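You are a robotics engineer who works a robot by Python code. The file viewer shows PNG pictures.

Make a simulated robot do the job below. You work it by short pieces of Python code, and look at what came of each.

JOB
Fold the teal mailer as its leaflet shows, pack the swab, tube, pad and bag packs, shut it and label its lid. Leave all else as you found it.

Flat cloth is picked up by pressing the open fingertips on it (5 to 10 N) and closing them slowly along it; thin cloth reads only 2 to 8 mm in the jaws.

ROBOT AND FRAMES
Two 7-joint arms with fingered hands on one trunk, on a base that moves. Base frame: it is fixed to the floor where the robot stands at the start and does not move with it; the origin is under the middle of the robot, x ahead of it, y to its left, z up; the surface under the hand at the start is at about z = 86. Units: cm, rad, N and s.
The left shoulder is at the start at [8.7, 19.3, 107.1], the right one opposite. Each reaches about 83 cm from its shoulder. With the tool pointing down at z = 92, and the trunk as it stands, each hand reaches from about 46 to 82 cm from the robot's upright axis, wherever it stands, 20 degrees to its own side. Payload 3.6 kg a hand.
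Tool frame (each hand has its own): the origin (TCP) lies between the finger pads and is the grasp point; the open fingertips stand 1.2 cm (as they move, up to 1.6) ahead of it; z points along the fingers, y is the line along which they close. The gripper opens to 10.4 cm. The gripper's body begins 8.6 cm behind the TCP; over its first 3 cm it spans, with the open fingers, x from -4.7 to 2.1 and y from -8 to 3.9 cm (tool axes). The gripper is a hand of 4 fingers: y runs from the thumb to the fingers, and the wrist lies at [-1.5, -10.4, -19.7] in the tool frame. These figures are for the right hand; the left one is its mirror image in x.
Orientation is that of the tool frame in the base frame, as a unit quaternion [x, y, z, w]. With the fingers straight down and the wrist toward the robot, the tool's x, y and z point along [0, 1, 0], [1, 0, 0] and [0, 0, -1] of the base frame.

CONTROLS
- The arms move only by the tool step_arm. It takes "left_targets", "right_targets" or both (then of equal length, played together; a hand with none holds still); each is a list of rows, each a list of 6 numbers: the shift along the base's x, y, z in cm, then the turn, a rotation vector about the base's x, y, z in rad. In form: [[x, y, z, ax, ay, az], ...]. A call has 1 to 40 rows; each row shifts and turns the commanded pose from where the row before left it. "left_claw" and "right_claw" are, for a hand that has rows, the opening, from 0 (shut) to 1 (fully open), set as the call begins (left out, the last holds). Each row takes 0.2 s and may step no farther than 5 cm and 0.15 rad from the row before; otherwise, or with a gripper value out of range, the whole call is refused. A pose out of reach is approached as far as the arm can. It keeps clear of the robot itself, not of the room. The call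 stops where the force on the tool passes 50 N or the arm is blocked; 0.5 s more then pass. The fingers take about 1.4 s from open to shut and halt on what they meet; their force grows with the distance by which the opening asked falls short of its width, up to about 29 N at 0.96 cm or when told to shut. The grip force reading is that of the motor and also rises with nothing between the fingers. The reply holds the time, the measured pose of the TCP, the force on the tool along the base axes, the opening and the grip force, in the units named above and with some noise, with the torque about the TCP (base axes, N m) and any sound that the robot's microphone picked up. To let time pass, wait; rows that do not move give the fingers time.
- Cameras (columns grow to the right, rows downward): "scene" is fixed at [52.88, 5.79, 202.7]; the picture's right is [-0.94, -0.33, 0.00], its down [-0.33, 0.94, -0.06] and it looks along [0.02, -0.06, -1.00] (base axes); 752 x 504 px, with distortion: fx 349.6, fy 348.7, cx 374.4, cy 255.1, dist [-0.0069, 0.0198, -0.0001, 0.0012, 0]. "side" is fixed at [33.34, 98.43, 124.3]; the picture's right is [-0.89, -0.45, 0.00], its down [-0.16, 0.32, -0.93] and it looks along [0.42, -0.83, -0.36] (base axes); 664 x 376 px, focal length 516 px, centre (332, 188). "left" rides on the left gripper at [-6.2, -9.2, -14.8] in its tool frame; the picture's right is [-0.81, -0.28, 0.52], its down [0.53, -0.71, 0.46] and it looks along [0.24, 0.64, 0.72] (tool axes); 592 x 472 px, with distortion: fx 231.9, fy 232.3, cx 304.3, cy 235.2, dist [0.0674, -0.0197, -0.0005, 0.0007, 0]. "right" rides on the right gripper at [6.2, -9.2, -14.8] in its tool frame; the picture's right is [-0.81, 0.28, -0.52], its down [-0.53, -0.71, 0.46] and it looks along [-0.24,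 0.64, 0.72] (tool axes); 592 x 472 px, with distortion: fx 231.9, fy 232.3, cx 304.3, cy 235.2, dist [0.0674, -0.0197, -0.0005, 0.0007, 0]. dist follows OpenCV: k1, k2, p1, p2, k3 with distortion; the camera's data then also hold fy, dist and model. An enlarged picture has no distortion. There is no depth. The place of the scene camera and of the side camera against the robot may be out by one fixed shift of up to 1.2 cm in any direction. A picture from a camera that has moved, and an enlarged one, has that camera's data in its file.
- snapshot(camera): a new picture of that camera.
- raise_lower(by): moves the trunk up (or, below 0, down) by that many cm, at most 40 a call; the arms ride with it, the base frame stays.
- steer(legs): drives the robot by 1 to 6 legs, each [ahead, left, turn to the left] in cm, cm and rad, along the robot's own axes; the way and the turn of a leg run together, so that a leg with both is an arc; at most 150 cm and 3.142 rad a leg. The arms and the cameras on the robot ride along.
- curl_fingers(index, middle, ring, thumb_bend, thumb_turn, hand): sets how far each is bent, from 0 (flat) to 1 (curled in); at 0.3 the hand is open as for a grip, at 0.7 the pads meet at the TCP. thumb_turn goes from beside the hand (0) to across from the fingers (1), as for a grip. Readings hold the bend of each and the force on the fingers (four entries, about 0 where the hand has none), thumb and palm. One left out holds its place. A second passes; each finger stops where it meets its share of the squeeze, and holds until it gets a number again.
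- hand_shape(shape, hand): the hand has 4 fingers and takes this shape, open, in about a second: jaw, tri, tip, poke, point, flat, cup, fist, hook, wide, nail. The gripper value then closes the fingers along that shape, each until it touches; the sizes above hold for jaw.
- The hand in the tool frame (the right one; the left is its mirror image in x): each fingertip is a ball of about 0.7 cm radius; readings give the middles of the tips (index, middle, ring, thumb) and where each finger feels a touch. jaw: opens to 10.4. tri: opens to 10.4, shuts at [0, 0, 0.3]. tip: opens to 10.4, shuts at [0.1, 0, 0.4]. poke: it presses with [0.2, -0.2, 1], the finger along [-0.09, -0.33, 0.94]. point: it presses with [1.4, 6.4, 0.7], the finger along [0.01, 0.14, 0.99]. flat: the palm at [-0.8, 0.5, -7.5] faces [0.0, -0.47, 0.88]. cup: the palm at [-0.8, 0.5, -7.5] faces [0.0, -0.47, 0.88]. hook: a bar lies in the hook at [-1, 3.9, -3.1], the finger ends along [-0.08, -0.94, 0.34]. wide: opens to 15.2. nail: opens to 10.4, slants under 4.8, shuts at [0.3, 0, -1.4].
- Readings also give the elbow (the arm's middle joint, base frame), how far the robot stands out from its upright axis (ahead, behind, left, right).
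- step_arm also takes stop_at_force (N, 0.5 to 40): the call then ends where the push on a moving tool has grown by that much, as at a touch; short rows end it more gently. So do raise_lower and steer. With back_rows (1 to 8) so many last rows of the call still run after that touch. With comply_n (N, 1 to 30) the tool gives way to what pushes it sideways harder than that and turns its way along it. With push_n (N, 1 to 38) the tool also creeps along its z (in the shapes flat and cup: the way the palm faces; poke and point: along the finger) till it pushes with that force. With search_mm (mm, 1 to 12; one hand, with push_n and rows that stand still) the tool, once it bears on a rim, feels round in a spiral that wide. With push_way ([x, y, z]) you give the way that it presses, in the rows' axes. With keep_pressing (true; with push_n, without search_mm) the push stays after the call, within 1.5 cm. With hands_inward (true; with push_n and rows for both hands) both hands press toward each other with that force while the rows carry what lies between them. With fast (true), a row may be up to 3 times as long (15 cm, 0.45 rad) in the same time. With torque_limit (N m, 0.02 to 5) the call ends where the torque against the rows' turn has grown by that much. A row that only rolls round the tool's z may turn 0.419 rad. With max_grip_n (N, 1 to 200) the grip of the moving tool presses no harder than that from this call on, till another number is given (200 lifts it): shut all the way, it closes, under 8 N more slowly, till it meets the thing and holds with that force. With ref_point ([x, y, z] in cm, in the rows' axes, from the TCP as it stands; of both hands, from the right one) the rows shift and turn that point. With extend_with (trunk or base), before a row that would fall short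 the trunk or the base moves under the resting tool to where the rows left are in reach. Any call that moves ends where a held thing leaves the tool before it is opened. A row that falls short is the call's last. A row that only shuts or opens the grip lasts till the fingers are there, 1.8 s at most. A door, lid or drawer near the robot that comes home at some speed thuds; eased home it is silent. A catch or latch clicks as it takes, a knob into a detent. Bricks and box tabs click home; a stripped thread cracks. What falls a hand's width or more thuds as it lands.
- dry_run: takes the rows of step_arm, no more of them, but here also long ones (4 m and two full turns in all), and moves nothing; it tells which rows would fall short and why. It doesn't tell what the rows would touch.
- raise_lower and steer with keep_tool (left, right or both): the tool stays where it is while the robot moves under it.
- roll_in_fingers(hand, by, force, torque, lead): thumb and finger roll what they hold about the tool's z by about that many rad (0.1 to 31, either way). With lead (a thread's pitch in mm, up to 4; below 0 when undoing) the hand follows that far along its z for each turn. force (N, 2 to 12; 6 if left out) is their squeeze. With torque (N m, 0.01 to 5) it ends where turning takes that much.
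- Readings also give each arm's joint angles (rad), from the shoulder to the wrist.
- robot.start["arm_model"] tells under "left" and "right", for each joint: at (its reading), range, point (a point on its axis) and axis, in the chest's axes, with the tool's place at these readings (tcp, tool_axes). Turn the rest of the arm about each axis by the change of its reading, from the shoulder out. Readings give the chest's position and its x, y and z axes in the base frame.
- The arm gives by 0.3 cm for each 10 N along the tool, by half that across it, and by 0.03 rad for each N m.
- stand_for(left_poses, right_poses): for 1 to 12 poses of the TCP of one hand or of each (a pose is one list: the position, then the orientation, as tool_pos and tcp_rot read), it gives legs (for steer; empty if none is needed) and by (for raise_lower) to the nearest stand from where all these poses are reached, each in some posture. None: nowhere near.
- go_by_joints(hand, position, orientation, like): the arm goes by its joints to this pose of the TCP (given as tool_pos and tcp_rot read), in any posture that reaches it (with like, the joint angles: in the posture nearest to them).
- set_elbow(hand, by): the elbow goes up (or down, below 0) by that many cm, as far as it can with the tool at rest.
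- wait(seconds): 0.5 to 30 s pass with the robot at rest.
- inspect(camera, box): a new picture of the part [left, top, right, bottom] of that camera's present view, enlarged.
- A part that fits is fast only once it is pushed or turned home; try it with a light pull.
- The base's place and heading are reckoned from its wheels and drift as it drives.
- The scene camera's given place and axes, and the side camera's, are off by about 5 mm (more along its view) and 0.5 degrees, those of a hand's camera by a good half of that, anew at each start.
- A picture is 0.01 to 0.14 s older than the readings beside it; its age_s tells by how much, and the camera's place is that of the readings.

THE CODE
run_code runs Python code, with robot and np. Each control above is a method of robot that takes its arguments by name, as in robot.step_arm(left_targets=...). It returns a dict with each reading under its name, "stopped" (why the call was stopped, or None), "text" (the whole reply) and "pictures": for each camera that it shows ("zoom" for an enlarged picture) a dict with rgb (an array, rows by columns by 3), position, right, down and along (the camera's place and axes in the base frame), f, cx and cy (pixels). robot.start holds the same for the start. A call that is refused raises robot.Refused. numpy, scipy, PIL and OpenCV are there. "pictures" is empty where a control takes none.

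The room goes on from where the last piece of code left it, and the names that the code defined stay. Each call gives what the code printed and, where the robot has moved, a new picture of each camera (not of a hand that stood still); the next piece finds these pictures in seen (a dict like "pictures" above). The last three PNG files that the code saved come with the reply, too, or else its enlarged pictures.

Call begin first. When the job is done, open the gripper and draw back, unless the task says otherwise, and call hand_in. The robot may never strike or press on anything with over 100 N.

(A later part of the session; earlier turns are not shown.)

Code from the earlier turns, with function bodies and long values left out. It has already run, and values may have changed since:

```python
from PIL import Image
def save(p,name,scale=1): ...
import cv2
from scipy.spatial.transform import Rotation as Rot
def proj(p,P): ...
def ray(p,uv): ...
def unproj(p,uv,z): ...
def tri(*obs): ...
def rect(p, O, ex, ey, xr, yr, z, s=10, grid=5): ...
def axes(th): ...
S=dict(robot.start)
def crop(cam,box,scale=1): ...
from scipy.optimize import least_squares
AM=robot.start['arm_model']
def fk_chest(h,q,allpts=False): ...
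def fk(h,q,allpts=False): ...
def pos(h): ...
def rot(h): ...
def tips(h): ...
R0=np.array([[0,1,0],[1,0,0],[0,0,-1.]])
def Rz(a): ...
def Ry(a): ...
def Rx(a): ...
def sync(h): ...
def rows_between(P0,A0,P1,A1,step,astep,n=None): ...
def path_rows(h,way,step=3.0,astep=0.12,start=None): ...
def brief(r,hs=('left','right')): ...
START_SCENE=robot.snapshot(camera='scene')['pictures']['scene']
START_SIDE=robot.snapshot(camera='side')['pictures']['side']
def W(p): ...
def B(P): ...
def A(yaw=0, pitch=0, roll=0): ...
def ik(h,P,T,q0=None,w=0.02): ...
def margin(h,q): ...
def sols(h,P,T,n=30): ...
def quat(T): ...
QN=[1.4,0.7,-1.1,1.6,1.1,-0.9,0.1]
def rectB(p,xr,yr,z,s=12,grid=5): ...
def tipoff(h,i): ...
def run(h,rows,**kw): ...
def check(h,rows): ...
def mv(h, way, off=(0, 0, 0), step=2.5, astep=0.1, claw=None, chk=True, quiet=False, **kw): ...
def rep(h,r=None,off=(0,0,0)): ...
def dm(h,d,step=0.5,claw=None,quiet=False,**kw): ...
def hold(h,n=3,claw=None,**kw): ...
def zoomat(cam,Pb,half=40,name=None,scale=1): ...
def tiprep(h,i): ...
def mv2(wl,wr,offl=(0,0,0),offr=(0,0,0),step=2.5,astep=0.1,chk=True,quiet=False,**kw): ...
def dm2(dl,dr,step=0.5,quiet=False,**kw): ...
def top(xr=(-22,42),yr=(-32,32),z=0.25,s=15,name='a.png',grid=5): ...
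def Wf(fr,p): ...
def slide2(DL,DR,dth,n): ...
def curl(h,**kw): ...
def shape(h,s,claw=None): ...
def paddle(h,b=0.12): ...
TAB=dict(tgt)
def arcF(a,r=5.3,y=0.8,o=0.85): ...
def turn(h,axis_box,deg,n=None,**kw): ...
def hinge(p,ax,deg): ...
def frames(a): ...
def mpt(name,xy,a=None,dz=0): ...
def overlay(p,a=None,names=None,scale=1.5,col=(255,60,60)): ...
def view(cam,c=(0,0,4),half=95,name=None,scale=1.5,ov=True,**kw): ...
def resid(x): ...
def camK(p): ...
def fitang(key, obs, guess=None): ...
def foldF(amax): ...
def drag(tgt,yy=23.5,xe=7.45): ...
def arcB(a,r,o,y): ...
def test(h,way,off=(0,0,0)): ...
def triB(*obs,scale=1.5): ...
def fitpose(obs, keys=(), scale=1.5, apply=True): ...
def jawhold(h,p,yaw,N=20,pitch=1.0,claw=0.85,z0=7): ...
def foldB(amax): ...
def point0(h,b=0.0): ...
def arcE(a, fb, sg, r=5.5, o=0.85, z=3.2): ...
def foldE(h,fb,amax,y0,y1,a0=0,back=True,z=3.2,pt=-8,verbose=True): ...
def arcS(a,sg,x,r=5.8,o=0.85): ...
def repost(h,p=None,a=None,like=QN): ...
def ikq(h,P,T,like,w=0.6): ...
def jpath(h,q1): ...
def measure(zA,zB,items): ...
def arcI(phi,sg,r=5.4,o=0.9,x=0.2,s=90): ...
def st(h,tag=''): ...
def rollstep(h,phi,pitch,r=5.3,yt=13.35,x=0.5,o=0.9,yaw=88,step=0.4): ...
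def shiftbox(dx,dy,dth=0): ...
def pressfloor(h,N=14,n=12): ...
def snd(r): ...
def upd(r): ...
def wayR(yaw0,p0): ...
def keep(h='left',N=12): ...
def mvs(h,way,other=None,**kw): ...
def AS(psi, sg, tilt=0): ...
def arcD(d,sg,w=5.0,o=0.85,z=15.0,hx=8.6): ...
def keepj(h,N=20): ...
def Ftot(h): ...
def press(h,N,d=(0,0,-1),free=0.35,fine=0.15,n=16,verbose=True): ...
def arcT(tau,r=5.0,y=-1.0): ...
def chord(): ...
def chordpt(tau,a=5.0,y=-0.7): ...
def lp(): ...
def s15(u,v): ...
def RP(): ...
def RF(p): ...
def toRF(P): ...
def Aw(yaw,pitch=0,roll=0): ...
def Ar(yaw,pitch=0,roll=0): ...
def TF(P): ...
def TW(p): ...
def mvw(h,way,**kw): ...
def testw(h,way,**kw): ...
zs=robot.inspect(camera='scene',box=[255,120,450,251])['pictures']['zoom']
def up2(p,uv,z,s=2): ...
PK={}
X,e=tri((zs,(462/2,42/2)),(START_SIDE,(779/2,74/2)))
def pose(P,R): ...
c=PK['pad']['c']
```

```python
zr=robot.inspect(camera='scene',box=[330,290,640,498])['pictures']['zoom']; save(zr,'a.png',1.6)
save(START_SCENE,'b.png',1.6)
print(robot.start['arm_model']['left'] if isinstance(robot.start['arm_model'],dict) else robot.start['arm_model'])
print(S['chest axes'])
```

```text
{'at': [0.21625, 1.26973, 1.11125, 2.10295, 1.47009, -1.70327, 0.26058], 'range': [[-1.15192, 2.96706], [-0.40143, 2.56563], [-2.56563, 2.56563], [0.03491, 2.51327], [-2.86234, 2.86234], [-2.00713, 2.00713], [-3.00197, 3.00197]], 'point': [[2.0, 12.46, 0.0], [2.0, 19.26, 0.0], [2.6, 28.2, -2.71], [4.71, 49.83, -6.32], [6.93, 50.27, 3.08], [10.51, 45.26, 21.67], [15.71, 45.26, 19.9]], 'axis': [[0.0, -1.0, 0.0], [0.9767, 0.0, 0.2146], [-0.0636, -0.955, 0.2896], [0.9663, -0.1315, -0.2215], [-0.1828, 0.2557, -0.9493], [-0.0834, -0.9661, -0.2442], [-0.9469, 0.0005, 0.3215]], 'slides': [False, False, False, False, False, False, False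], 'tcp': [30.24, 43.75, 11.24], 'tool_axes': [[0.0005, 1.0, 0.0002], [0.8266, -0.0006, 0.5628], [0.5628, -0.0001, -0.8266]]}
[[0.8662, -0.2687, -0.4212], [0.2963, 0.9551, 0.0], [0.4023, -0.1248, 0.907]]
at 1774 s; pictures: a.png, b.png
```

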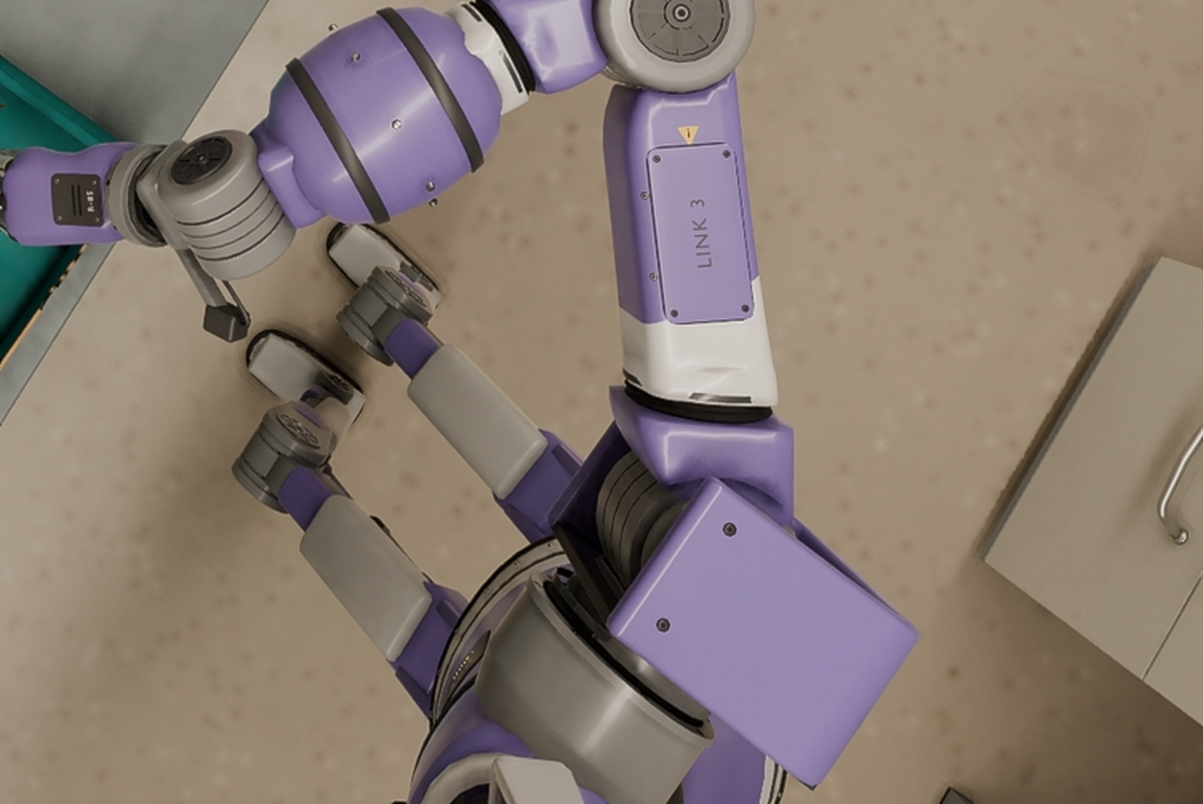

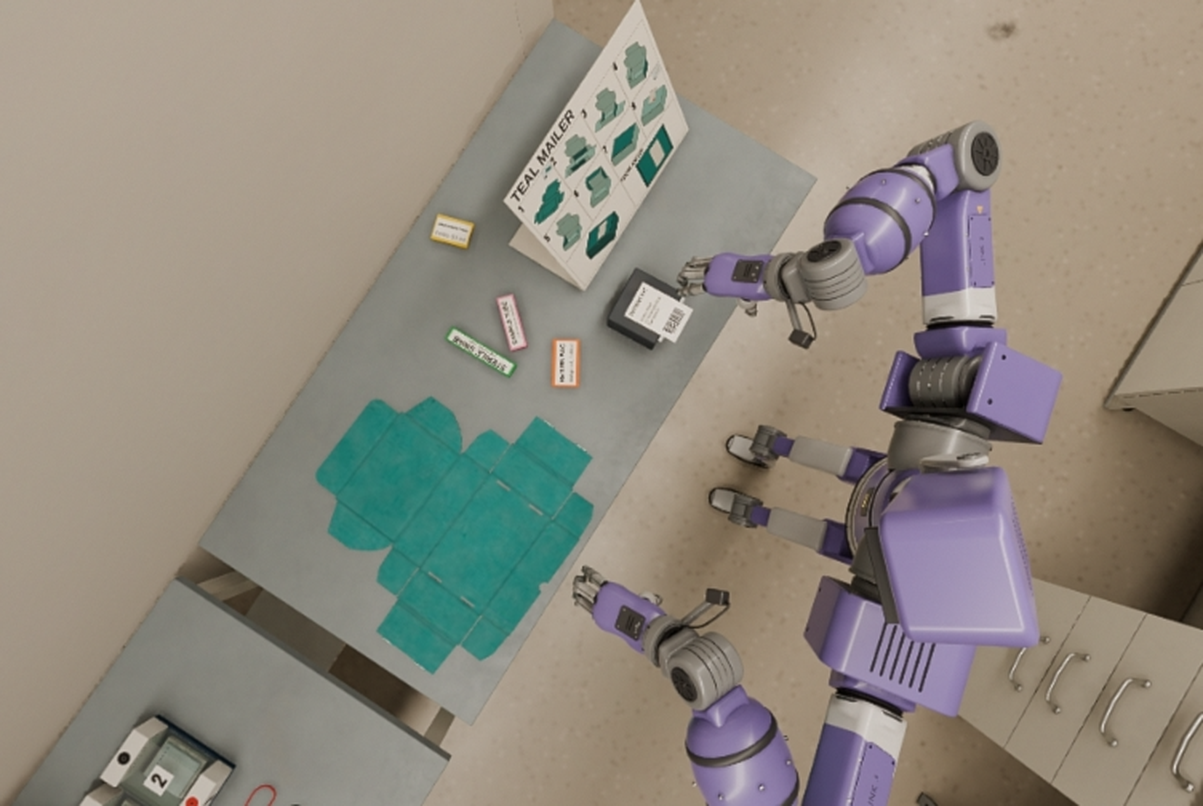

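```python
for n,u,zz in [('waist front',(455,635),(90,95,100,105)),('thigh top',(415,680),(70,75,80,85)),('knee',(240,455),(40,45,50,55)),('toe',(250,340),(0,3))]:
    print(n,[toRF(up2(zr,u,z_,1.6)).round(0).tolist() for z_ in zz])
def At(yaw,pitch=0,roll=0): return Aw(TAB['th']+yaw,pitch,roll)
import itertools
def reach(h,P,R,base,chest=(4.4,121.3,24.9),q0s=None):
    # base: (x,y) in the table frame, heading relative to the table; chest: (x ahead, z, bow deg)
    o=TW((base[0],base[1],-86)); t=TAB['th']+base[2]
    C=Rz(t)@Ry(chest[2]); c=o+Rz(t)@np.array([chest[0],0,chest[1]])
    Pc=C.T@(P-c); Rc=C.T@R; rg=np.array(AM[h]['range']); best=None
    for q0 in q0s or [QN]:
        q0=np.array(q0,float)
        def f(q):
            p,tt=fk_chest(h,q)[:2]; return np.r_[p-Pc,20*Rot.from_matrix(tt@Rc.T).as_rotvec(),0.02*(q-q0)]
        s=least_squares(f,q0,bounds=(rg[:,0]+0.05,rg[:,1]-0.05)); e=np.linalg.norm(s.fun[:6])
        if best is None or e<best[0]: best=(round(float(e),1),s.x.round(1).tolist())
    return best
print(QN,(Rz(RP()[1])@Ry(24.9)).T.round(2))
for base in [(-28,-30,0),(-28,-45,0),(-25,-55,0),(-22,-60,0)]:
    for ch in [(4.4,121.3,24.9),(6.8,108.2,34.2)]:
        print(base,ch)
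        print('  swab L',reach('left',TW((34.2,-32.6,0.9)),At(-88),base,ch),'R',reach('right',TW((34.2,-32.6,0.9)),At(92),base,ch))
        print('  pad L',reach('left',TW((53.5,-50.9,0.9)),At(-72),base,ch),'pitch',reach('left',TW((53.5,-50.9,0.9)),At(18,25),base,ch))
        print('  tube R',reach('right',TW((31.9,-41.3,0.9)),At(49),base,ch),'L',reach('left',TW((31.9,-41.3,0.9)),At(49),base,ch))
```

```text
waist front [[1.0, 1.0, 90.0], [4.0, -1.0, 95.0], [6.0, -2.0, 100.0], [8.0, -3.0, 105.0]]
thigh top [[-7.0, 12.0, 70.0], [-5.0, 10.0, 75.0], [-3.0, 9.0, 80.0], [-0.0, 7.0, 85.0]]
knee [[11.0, 13.0, 40.0], [12.0, 12.0, 45.0], [14.0, 10.0, 50.0], [15.0, 9.0, 55.0]]
toe [[10.0, 9.0, 0.0], [10.0, 9.0, 3.0]]
[1.4, 0.7, -1.1, 1.6, 1.1, -0.9, 0.1] [[ 0.87 -0.27 -0.42]
 [ 0.3   0.95  0.  ]
 [ 0.4  -0.13  0.91]]
(-28, -30, 0) (4.4, 121.3, 24.9)
  swab L (0.0, [1.6, -0.0, -0.9, 0.4, 1.5, -1.3, -1.3]) R (0.0, [1.6, 0.1, -0.9, 0.4, 1.5, -1.4, -1.4])
  pad L (15.3, [1.7, -0.3, -1.4, 0.2, 1.8, -0.5, -1.0]) pitch (12.9, [1.6, -0.4, -1.6, 0.4, 0.1, -0.7, 1.7])
  tube R (0.0, [1.4, 0.6, -1.1, 1.4, 1.3, -1.0, -0.3]) L (1.3, [1.7, -0.4, -1.6, 0.6, 0.7, -1.6, 1.9])
(-28, -30, 0) (6.8, 108.2, 34.2)
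  swab L (0.0, [1.9, 0.2, -1.0, 0.9, 1.5, -1.4, -0.9]) R (0.0, [1.9, 0.3, -0.9, 1.0, 1.6, -1.5, -1.0])
  pad L (12.1, [2.0, -0.3, -0.8, 0.2, 1.2, -0.7, -0.9]) pitch (9.3, [2.0, -0.4, -1.6, 0.5, 0.3, -0.9, 1.6])
  tube R (0.0, [1.8, 0.7, -1.0, 1.6, 1.3, -1.2, -0.1]) L (0.0, [2.0, -0.3, -1.2, 0.8, 0.5, -1.9, 1.8])
(-28, -45, 0) (4.4, 121.3, 24.9)
  swab L (0.0, [1.6, 0.3, -0.9, 0.6, 1.5, -1.4, -1.4]) R (2.0, [1.7, -0.3, -0.9, 0.2, 1.5, -1.1, -1.4])
  pad L (11.6, [1.7, -0.1, -1.2, 0.2, 1.7, -0.7, -1.2]) pitch (6.4, [1.6, -0.3, -0.7, 0.2, -0.6, -0.6, 1.5])
  tube R (0.0, [1.5, 0.3, -1.2, 1.3, 1.0, -1.0, 0.0]) L (0.0, [1.5, 0.1, -1.2, 1.2, 0.3, -1.8, 1.7])
(-28, -45, 0) (6.8, 108.2, 34.2)
  swab L (0.0, [1.8, 0.5, -0.9, 1.0, 1.6, -1.6, -1.1]) R (0.0, [2.0, -0.2, -0.9, 0.5, 1.5, -1.4, -1.0])
  pad L (8.6, [2.1, -0.1, -1.1, 0.2, 1.6, -0.9, -1.1]) pitch (2.3, [2.0, -0.4, -1.6, 0.2, 0.4, -0.9, 1.4])
  tube R (0.0, [1.8, 0.3, -1.1, 1.5, 1.1, -1.2, 0.2]) L (0.0, [2.1, 0.2, -1.4, 1.4, 0.8, -2.0, 1.9])
(-25, -55, 0) (4.4, 121.3, 24.9)
  swab L (0.0, [1.5, 0.5, -0.9, 0.8, 1.6, -1.5, -1.5]) R (3.1, [1.7, -0.4, -1.6, 0.3, 2.0, -0.9, -1.2])
  pad L (8.3, [1.7, -0.0, -1.0, 0.2, 1.6, -0.9, -1.3]) pitch (1.1, [1.6, -0.2, -0.9, 0.2, -0.4, -0.7, 1.4])
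  tube R (0.0, [1.5, 0.1, -1.3, 1.2, 0.9, -1.0, 0.2]) L (0.0, [1.3, 0.4, -1.0, 1.6, 0.3, -1.9, 1.6])
(-25, -55, 0) (6.8, 108.2, 34.2)
  swab L (0.0, [1.8, 0.7, -0.8, 1.1, 1.7, -1.6, -1.2]) R (0.8, [2.2, -0.4, -1.6, 0.4, 2.1, -1.1, -1.0])
  pad L (5.5, [2.1, -0.0, -0.9, 0.2, 1.4, -1.1, -1.2]) pitch (0.0, [1.9, 0.1, -1.2, 0.9, 0.1, -1.2, 1.2])
  tube R (0.0, [1.9, 0.1, -1.2, 1.4, 1.0, -1.3, 0.3]) L (0.0, [2.0, 0.5, -1.4, 1.8, 0.9, -2.0, 1.9])
(-22, -60, 0) (4.4, 121.3, 24.9)
  swab L (0.0, [1.4, 0.7, -0.8, 0.9, 1.7, -1.5, -1.5]) R (3.7, [1.7, -0.4, -1.6, 0.5, 1.9, -0.8, -1.0])
  pad L (6.0, [1.7, 0.1, -0.9, 0.2, 1.6, -1.0, -1.4]) pitch (0.0, [1.5, 0.1, -1.2, 0.8, -0.1, -1.0, 1.4])
  tube R (0.0, [1.5, -0.0, -1.3, 1.2, 0.8, -1.0, 0.3]) L (0.0, [1.2, 0.6, -1.0, 1.8, 0.3, -1.9, 1.6])
(-22, -60, 0) (6.8, 108.2, 34.2)
  swab L (0.0, [1.7, 0.8, -0.8, 1.2, 1.7, -1.7, -1.2]) R (1.6, [2.2, -0.4, -1.6, 0.6, 2.0, -1.0, -0.8])
  pad L (3.3, [2.1, 0.1, -0.8, 0.2, 1.4, -1.3, -1.2]) pitch (0.0, [1.7, 0.2, -1.1, 1.2, 0.1, -1.3, 1.2])
  tube R (0.0, [1.9, -0.0, -1.2, 1.4, 0.9, -1.3, 0.5]) L (0.0, [2.0, 0.7, -1.4, 2.0, 0.9, -2.0, 1.9])
at 1774 s; pictures: none, as the robot has not moved
```

```python
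def goto(x,y,hd=0,order=None,**kw):
    # table frame
    o,t=RP(); d=toRF(TW((x,y,-86))); dt=np.radians(TAB['th']+hd-t)
    legs=[]
    if np.hypot(d[0],d[1])>0.3:
        if order=='yx': legs+=[[0,float(d[1]),0],[float(d[0]),0,0]]
        elif order=='xy': legs+=[[float(d[0]),0,0],[0,float(d[1]),0]]
        else: legs.append([float(d[0]),float(d[1]),0])
    if abs(dt)>0.005: legs.append([0,0,float(dt)])
    r=upd(robot.steer(legs=legs,**kw)); print('base TF',TF(RP()[0])[:2].round(1),round(RP()[1]-TAB['th'],1),'stop',r['stopped'])
    return r
def arm(h):
    P,T,pts=fk(h,S[h+'_joint angles'],True); print(h,'q',np.round(S[h+'_joint angles'],2).tolist(),'elbow TF',TF(S[h+'_elbow']).round(0),'wrist',TF(pts[5]).round(0),'tcp',TF(pos(h)).round(1))
mv('right',[((-6,-10,17),None)],step=1.5)
goto(-47,-22,0)
w=[(RF((36,42,104)),Ar(0,10)),(RF((18,54,101)),Ar(40,0))]
mvw('left',w,step=2.5); arm('left'); arm('right'); print(S['stands out'])
```

```text
right pt [-6.07 -9.95 16.96] F [ 0.2  0.1 -0.6] ff [0.0, 0.1, 0.0, 0.0, 0.1, 0.0] w 4.57 
base TF [-47.4 -22.9] 0.3 stop None
NOT RUN: left hand would fall short: row 19 (row 19: joint 2 at its end (1 is at the shoulder); short by 0.5 cm and 0.017 rad; another posture of the arm reaches the last pose; with extend_with the robot looks for a place from which the rows are in reach)
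Traceback (most recent call last):
  File "code179", line 17, in <module>
    mvw('left',w,step=2.5); arm('left'); arm('right'); print(S['stands out'])
    ~~~^^^^^^^^^^^^^^^^^^^
  File "code174", line 11, in mvw
    def mvw(h,way,**kw): return mv(h,[(B(p),a) for p,a in way],**kw)
                                ~~^^^^^^^^^^^^^^^^^^^^^^^^^^^^^^^^^^
  File "code17", line 29, in mv
    if 'every row' not in t: print('NOT RUN:',t); raise RuntimeError('reach')
                                                  ^^^^^^^^^^^^^^^^^^^^^^^^^^^
RuntimeError: reach
at 1779 s; pictures: scene, right, left, side
```

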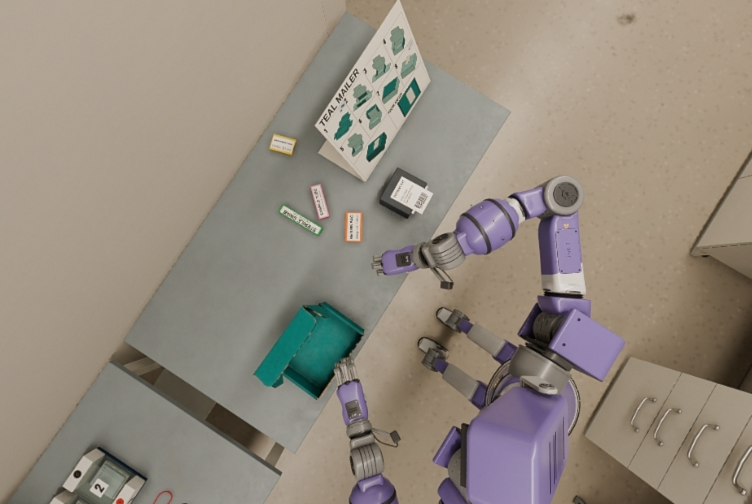

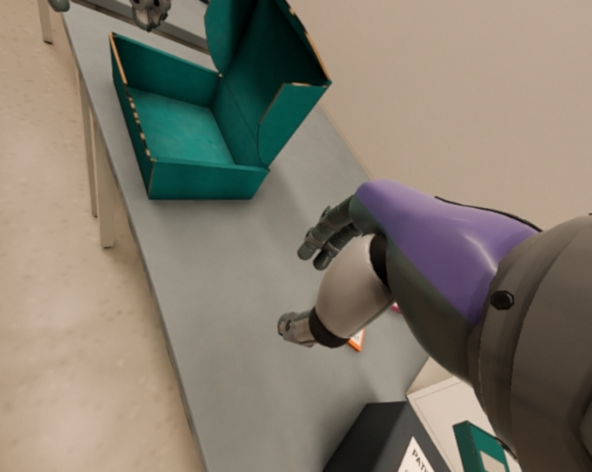

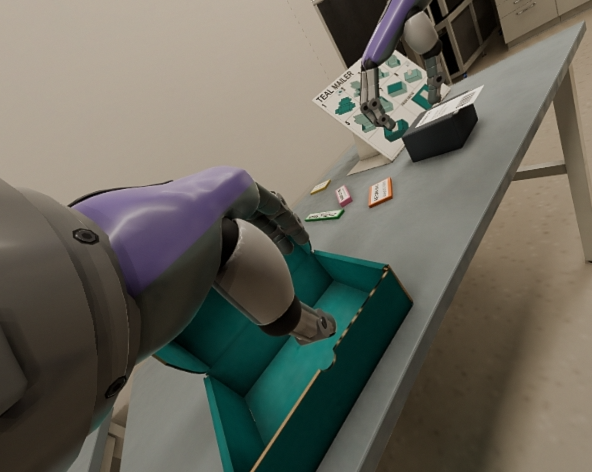

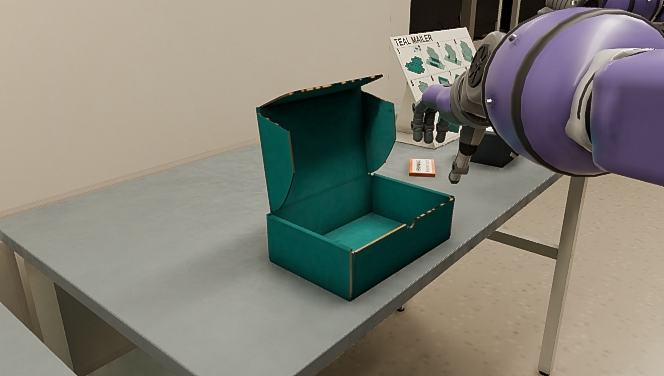

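```python
mvw('left',[(RF((36,45,104)),Ar(0,10))],step=2.5)
for p,y in [((20,55,100),30),((22,58,100),40),((15,62,100),50)]:
    print(p,[np.round(x,2) for x in ik('left',RF(p),Ar(y,0),QN)])
arm('left')
```

```text
left pt [-18.48  23.01  17.84] F [-0.4  0.1  0.5] ff [0.0, 0.0, 0.0, 0.0, 0.1, 0.1] w 6.28 
(20, 55, 100) [array([ 1.7 ,  2.5 , -1.55,  2.21,  1.46, -0.67,  0.35]), np.float64(0.0)]
(22, 58, 100) [array([ 1.69,  2.4 , -1.52,  2.14,  1.3 , -0.75,  0.65]), np.float64(0.0)]
(15, 62, 100) [array([ 1.72,  2.53, -1.58,  2.06,  1.35, -0.73,  0.58]), np.float64(0.0)]
left q [2.36, 2.11, -1.72, 2.24, 1.4, -0.98, 0.16] elbow TF [-54.  25.  29.] wrist [-25.  24.  35.] tcp [-11.6  22.2  17.8]
at 1782 s; pictures: scene, left, side
```

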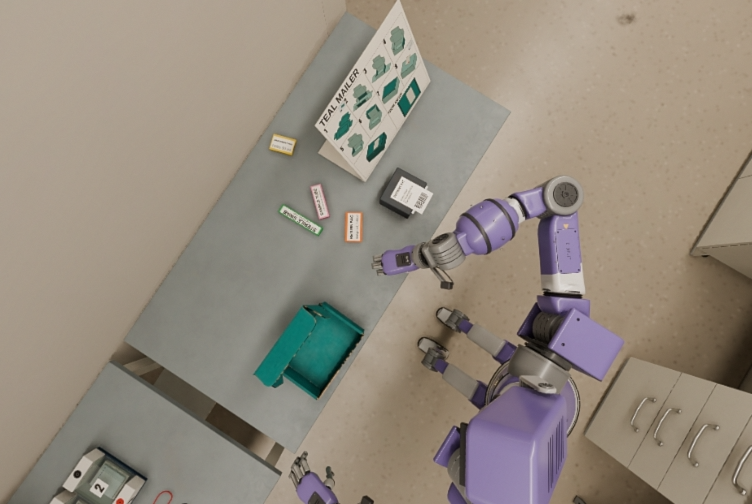

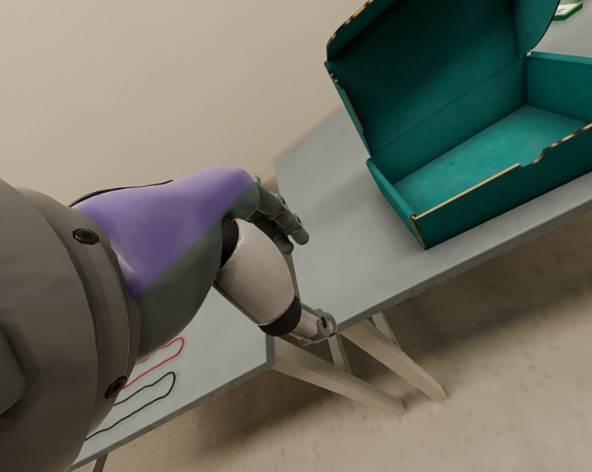

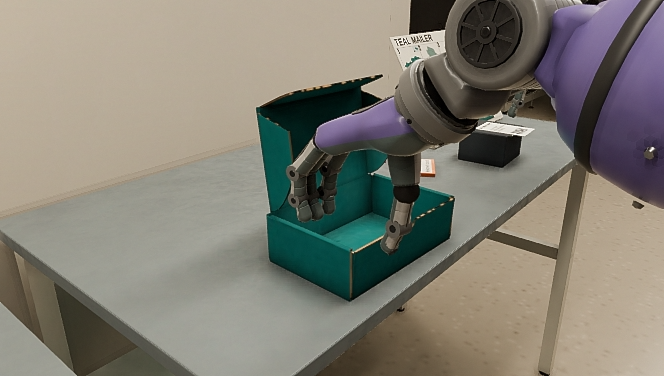

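```python
mvw('left',[(RF((28,58,103)),Ar(25,0))],step=2.5); arm('left'); arm('right')
mvw('right',[(TW((4,-36,20)),At(60,0))],step=2,claw=0.6)
goto(-27,-22,6); arm('left'); arm('right')
testw('right',[(TW((34.2,-32.6,12)),At(91.7,0)),(TW((34.2,-32.6,1.1)),None)])
```

```text
left pt [-27.26  35.63  17.27] F [-0.9  0.2  0.9] ff [0.0, 0.1, 0.1, 0.0, 0.0, 0.0] w 6.28 
left q [2.31, 2.2, -1.6, 1.99, 1.35, -1.21, 0.23] elbow TF [-56.  23.  29.] wrist [-30.  32.  37.] tcp [-19.7  35.3  17.3]
right q [2.01, 1.07, -1.54, 2.2, 1.26, -0.94, 0.51] elbow TF [-23. -68.  35.] wrist [ -8. -44.  36.] tcp [ -0.1 -34.3  17. ]
  right pt [  0.16 -34.4   20.01] F [0.4 0.4 0. ] ff [0.0, 0.0, 0.0, 0.0, 0.0, 0.0] w 6.04 
base TF [-26.6 -22.1] 5.8 stop None
left q [2.31, 2.2, -1.6, 1.99, 1.35, -1.21, 0.23] elbow TF [-40.  23.  30.] wrist [-15.  34.  37.] tcp [-5.3 38.6 17.2]
right q [2.05, 0.96, -1.47, 1.82, 1.76, -1.07, -0.2] elbow TF [  4. -62.  36.] wrist [ 23. -40.  40.] tcp [ 25.4 -29.9  20.1]
right every row is in reach
at 1787 s; pictures: scene, right, left, side
```

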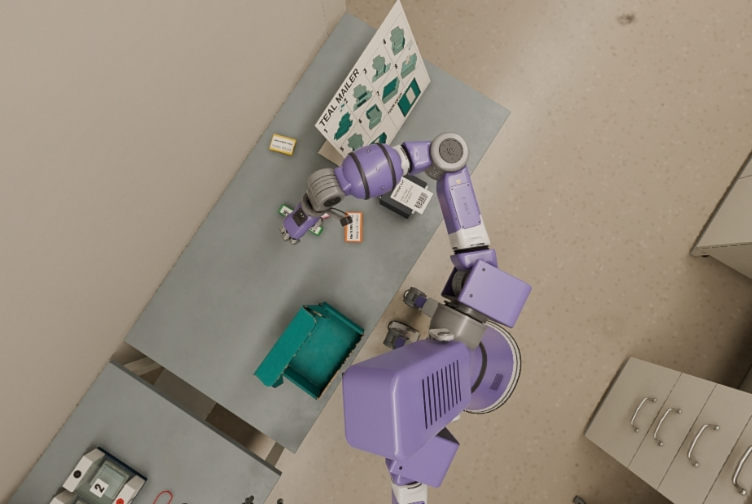

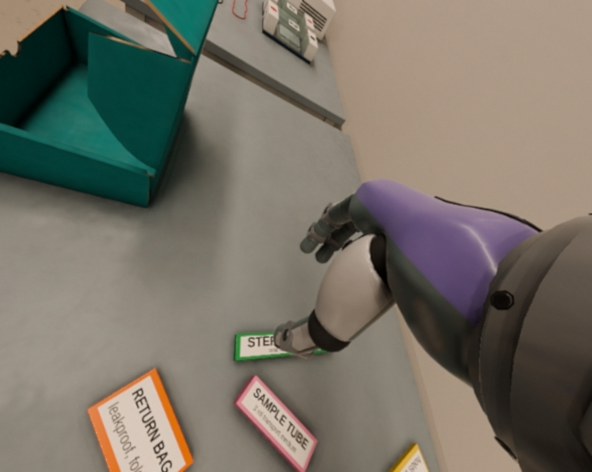

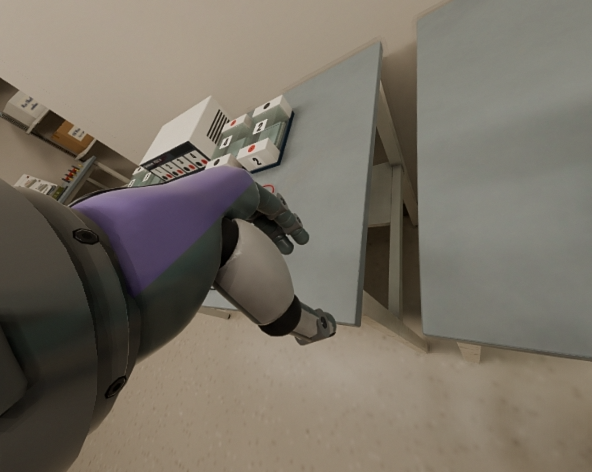

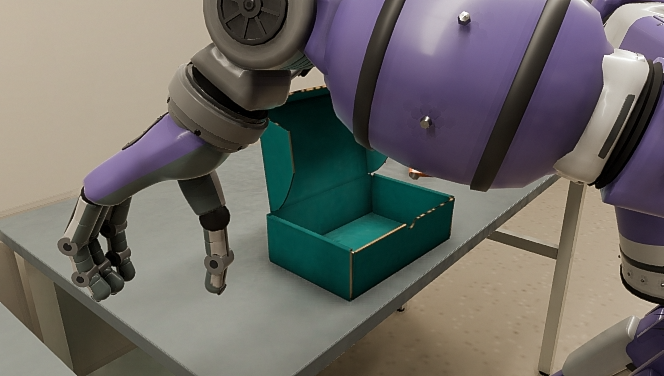

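```python
def packpoly(n,z=None):
    k=PK[n]; R=Rz(k['ang']); c=np.array([k['c'][0],k['c'][1],86+k['h'] if z is None else z])
    return [c+R@np.array([a*k['L']/2,b*k['w']/2,0]) for a,b in((1,1),(1,-1),(-1,-1),(-1,1))]
def viewp(cam,n,half=90,name='a.png',scale=1.5):
    z=zoomat(cam,B(PK[n]['c']),half); im=cv2.resize(z['rgb'].astype(np.uint8),None,fx=scale,fy=scale,interpolation=cv2.INTER_CUBIC)
    uv=(proj(z,packpoly(n))+0.5)*scale-0.5
    for i in range(4): cv2.line(im,tuple(int(x*16) for x in uv[i]),tuple(int(x*16) for x in uv[(i+1)%4]),(255,40,40),1,cv2.LINE_AA,4)
    Image.fromarray(im).save(name); print('corners',uv.round(0).tolist()); return z
def fitpack(n,z,pts,scale=1.5):
    # pts: {corner index: pixel}
    k=PK[n]; c0=k['c'].copy(); a0=k['ang']
    def f(x):
        k['c']=c0+np.array([x[0],x[1],0]); k['ang']=a0+x[2]; P=packpoly(n)
        return np.concatenate([(proj(z,P[i])[0]+0.5)*scale-0.5-np.array(u) for i,u in pts.items()])
    s=least_squares(f,[0,0,0]); f(s.x); print('shift',s.x.round(2),'res',s.fun.round(0))
mvw('right',[(TW((34.2,-32.6,9)),At(91.7,0))],step=1.5,claw=0.55); arm('right')
zp=viewp('right','swab')
```

```text
right pt [ 30.  -29.3   9. ] F [-0.5  0.1  0.9] ff [0.1, 0.0, 0.0, 0.1, 0.0, 0.0] w 5.73 
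right q [1.82, 0.65, -1.41, 1.05, 2.02, -1.27, -1.2] elbow TF [  9. -54.  30.] wrist [ 36. -43.  29.] tcp [ 34.  -32.6   9. ]
corners [[113.0, 267.0], [190.0, 163.0], [695.0, 444.0], [671.0, 555.0]]
at 1790 s; pictures: scene, right, side, a.png
```

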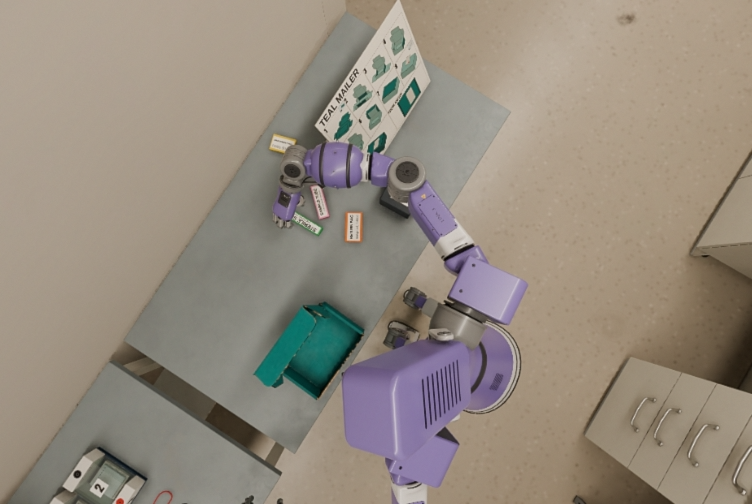

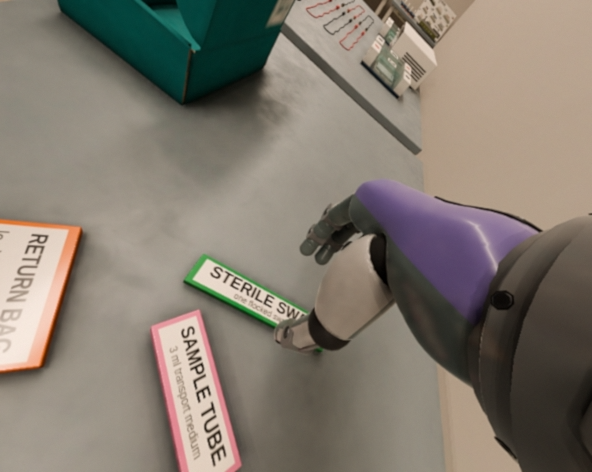

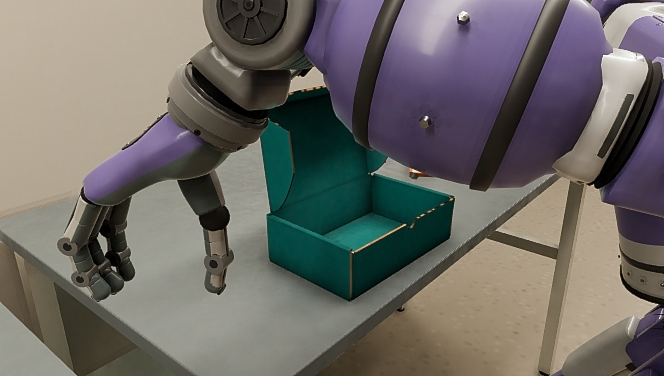

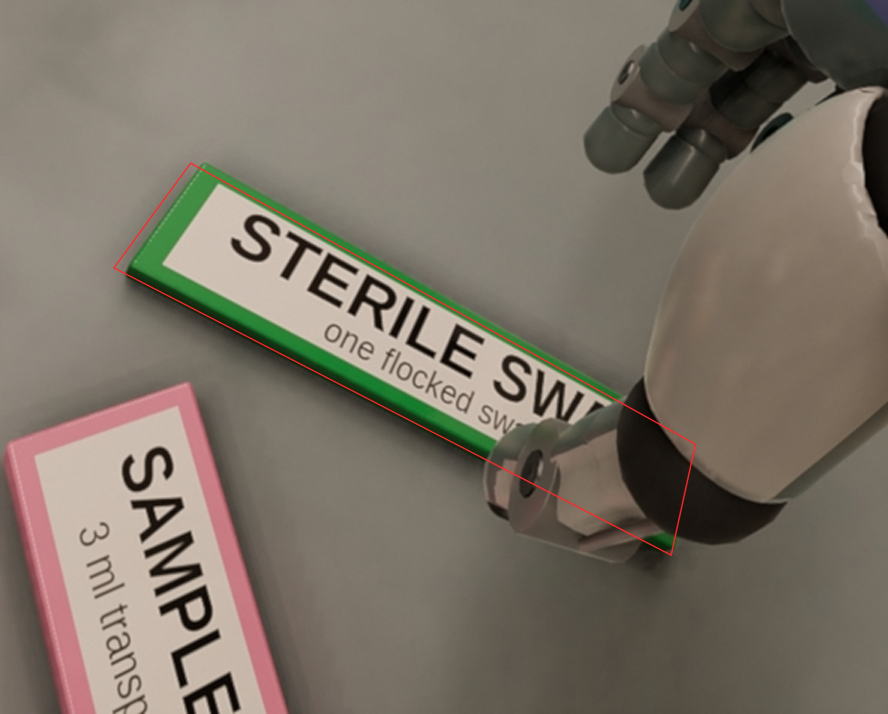

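```python
fitpack('swab',zp,{0:(131,258),1:(205,164),3:(677,538)})
def grab(h,n,yaw,claw,N=8,pitch=0,xo=None,zt=2.2):
    k=PK[n]; R=Aw(yaw,pitch); xo=(-0.2 if h=='right' else 0.2) if xo is None else xo
    c=np.array([k['c'][0],k['c'][1],86.0])
    mvw(h,[(c+[0,0,5],R),(c+[0,0,zt],None)],off=(xo,0,0),step=0.8,claw=claw)
    r=dm(h,(0,0,-1.5),step=0.15,stop_at_force=2.0); print('tips z',(tips(h)[:,2]-86).round(2))
    return r
ya=PK['swab']['ang']-90
r=grab('right','swab',ya,0.55); arm('right')
zp=viewp('right','swab')
```

```text
shift [0.27 0.33 0.65] res [-1.  3. -1. -7.  4.  2.]
  right pt [ 30.65 -28.94   2.12] F [-0.2  0.   0.5] ff [0.1, 0.1, 0.1, 0.0, 0.0, 0.1] w 5.73 
   >> stopped in row 9 (right hand): the force on the tool changed by as much as was asked; the commanded pose now lies on the row's line, as far along as the tool got
  right pt [ 30.55 -28.91   1.21] F [0.7 0.8 0.1] ff [0.1, 0.4, 0.0, 0.2, 0.1, 0.0] w 5.71 STOP: stopped in row 9 (right hand): the force on the tool changed by as much as was asked; the commanded pose now lies on the row's line, as far along as the tool got
tips z [0.78 0.78 1.19 0.94]
right q [1.68, 0.55, -1.38, 0.88, 1.98, -1.21, -1.35] elbow TF [  9. -52.  26.] wrist [ 36. -43.  21.] tcp [ 34.6 -32.3   1.2]
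corners [[26.0, 206.0], [121.0, 84.0], [749.0, 475.0], [739.0, 612.0]]
at 1794 s; pictures: scene, right, side, a.png
```

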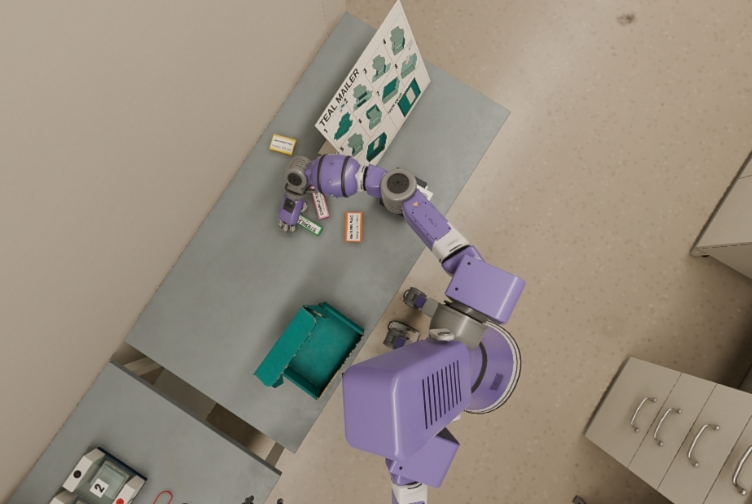

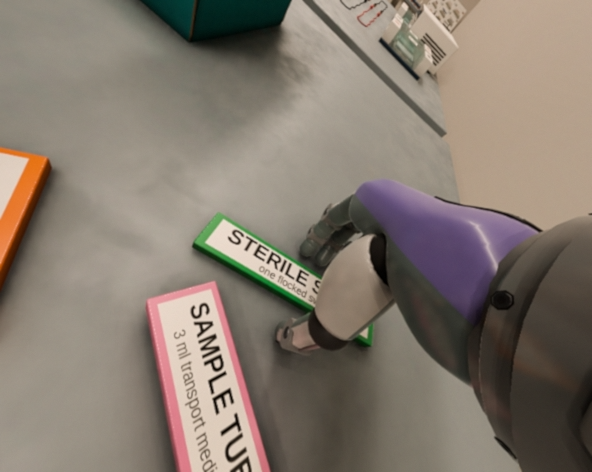

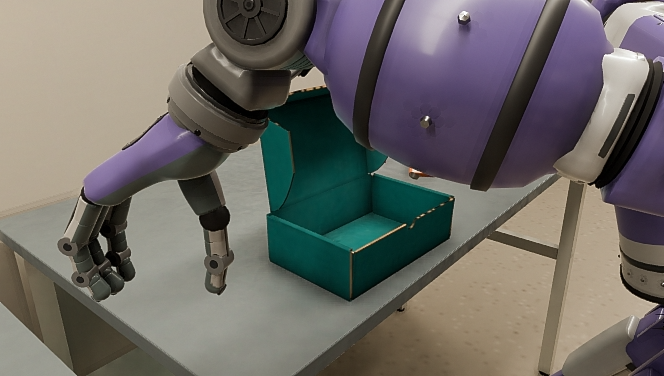

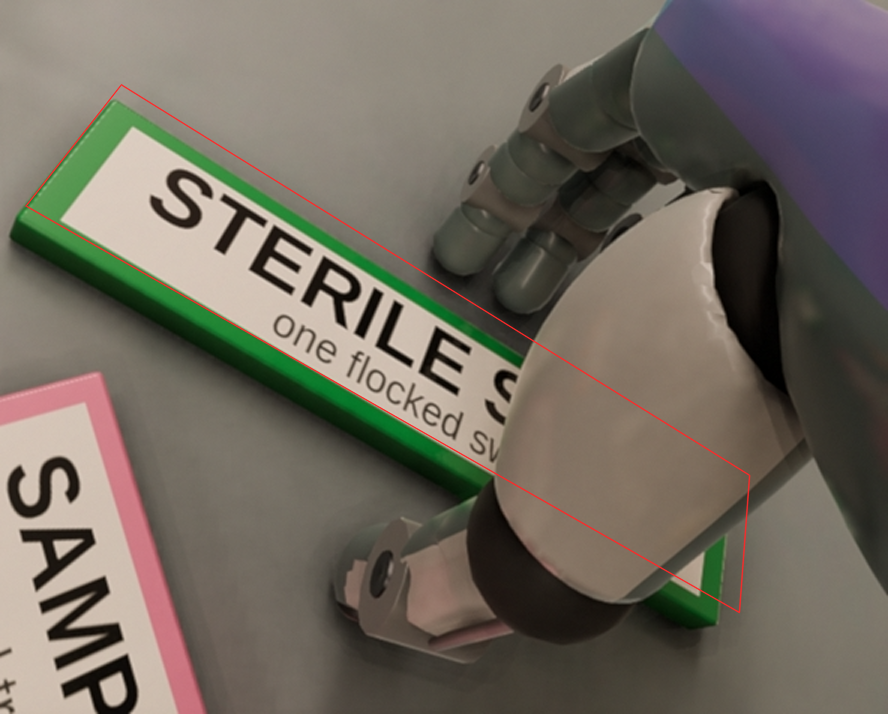

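```python
r=hold('right',8,claw=0.0,max_grip_n=10); rep('right',r); print(S['right_gripper_force'],np.round(S['right_fingertips'],1).tolist())
r=dm('right',(0,0,3),step=0.6); 
r=dm('right',(0,0,5),step=1.2)
zp=view('right',B(pos('right')),130,'a.png',ov=False)
```

```text
right pt [ 30.26 -28.8    1.14] F [0.3 0.2 0.1] ff [5.0, 2.2, 2.4, 0.1, 9.4, 0.0] w 2.82 
10.2 [[0.7, 1.9, 0.4], [-1.2, 1.9, 0.4], [-2.8, 1.7, 0.0], [0.1, -2.3, 0.3]]
  right pt [ 30.52 -28.79   4.23] F [ 0.2 -0.2 -0.1] ff [5.5, 2.6, 0.8, 0.0, 8.6, 0.0] w 2.81 
  right pt [ 30.42 -28.79   9.14] F [ 0.2 -0.7 -0.6] ff [5.0, 3.0, 0.9, 0.0, 8.5, 0.0] w 2.77
at 1799 s; pictures: scene, right, side, a.png
```

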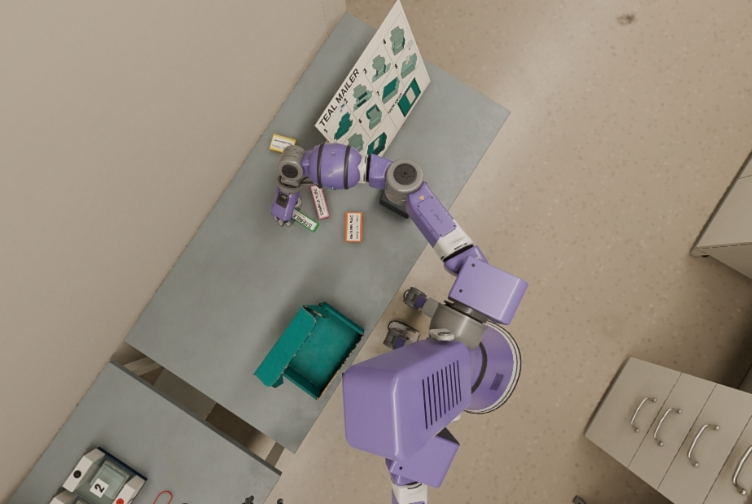

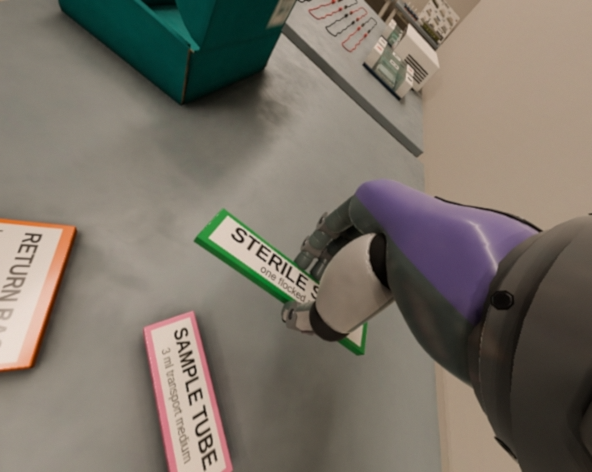

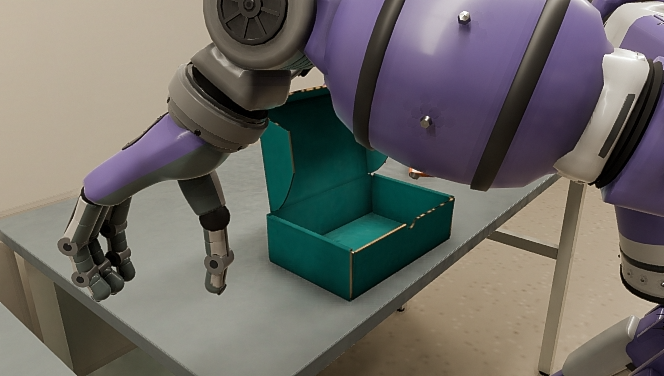

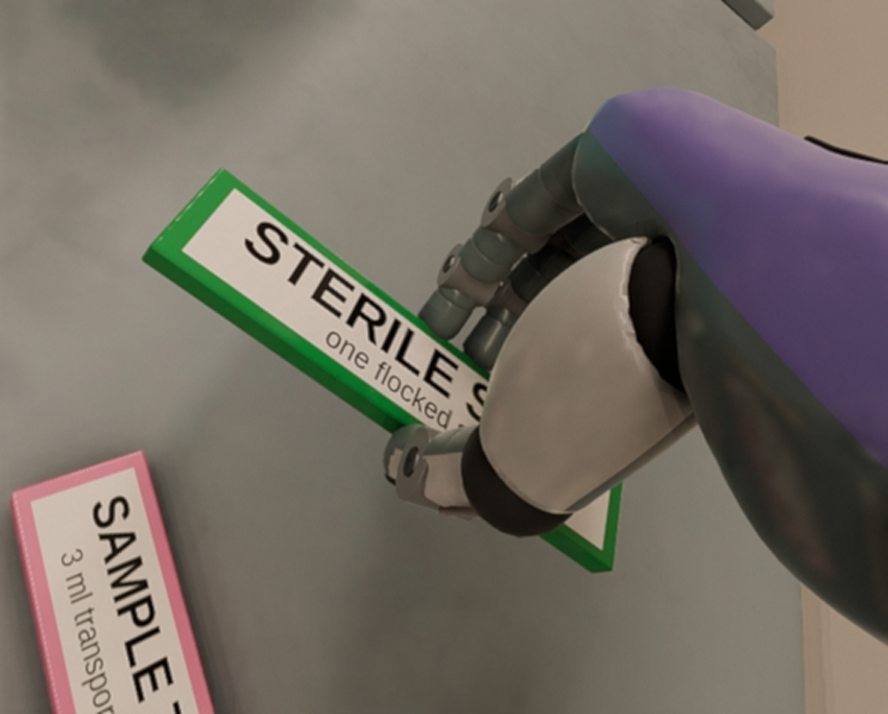

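```python
def toT(h,P): return (np.array(P)-pos(h))@rot(h)
print([toT('right',up2(zp,u,pos('right')[2]+0.0,1.5)).round(2) for u in [(222,169),(150,245),(608,556)]])
mvw('right',[(TW((30,-34,14)),At(75,0)),(TW((22,-35,14)),At(30,0))],step=1.5,astep=0.08); arm('right')
goto(-47,-22,0)
mvw('right',[(TW((1,-33,14)),At(5,0))],step=1.5,astep=0.08)
goto(-47,-9,0); arm('right'); arm('left')
mv('right',[((-5,-8,13),A(0,0)),((-4,0,12),None)],step=1.5,astep=0.08); arm('right')
z4=view('right',(1,2,4),170,'a.png'); z=view('scene',(0,0,6),70,'b.png')
```

```text
[array([ 7.94,  1.57, -0.02]), array([ 8.16, -1.43, -0.02]), array([-6.45, -2.65,  0.02])]
  right pt [ 18.16 -32.47  13.97] F [0.2 0.9 0. ] ff [4.9, 3.2, 0.6, 0.1, 8.5, 0.0] w 2.76 
right q [1.87, 1.18, -1.46, 2.21, 1.13, -1.07, 0.7] elbow TF [ -1. -67.  33.] wrist [ 14. -42.  34.] tcp [ 22.  -35.1  14. ]
base TF [-47.3 -21.7] 0.1 stop None
  right pt [ -2.99 -31.4   14.14] F [-0.5  0.1  0.2] ff [5.2, 2.9, 0.5, 0.1, 8.7, 0.0] w 2.76 
base TF [-46.7  -9.1] 0.0 stop None
right q [1.86, 0.85, -1.45, 2.21, 0.89, -1.44, 1.29] elbow TF [-18. -50.  32.] wrist [ -9. -22.  34.] tcp [  1.3 -19.9  14.3]
left q [2.31, 2.2, -1.61, 1.99, 1.35, -1.21, 0.23] elbow TF [-56.  37.  30.] wrist [-30.  46.  37.] tcp [-19.7  49.   17.2]
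  right pt [-4.1  -0.19 11.83] F [ 0.2 -0.   1.4] ff [5.0, 3.5, 0.7, 0.0, 9.2, 0.0] w 2.76 
right q [1.83, 0.19, -1.51, 1.83, 0.78, -1.7, 1.62] elbow TF [-10. -31.  30.] wrist [-9. -3. 32.] tcp [ 1.5 -1.7 11.8]
at 1812 s; pictures: scene, right, left, side, a.png, b.png
```

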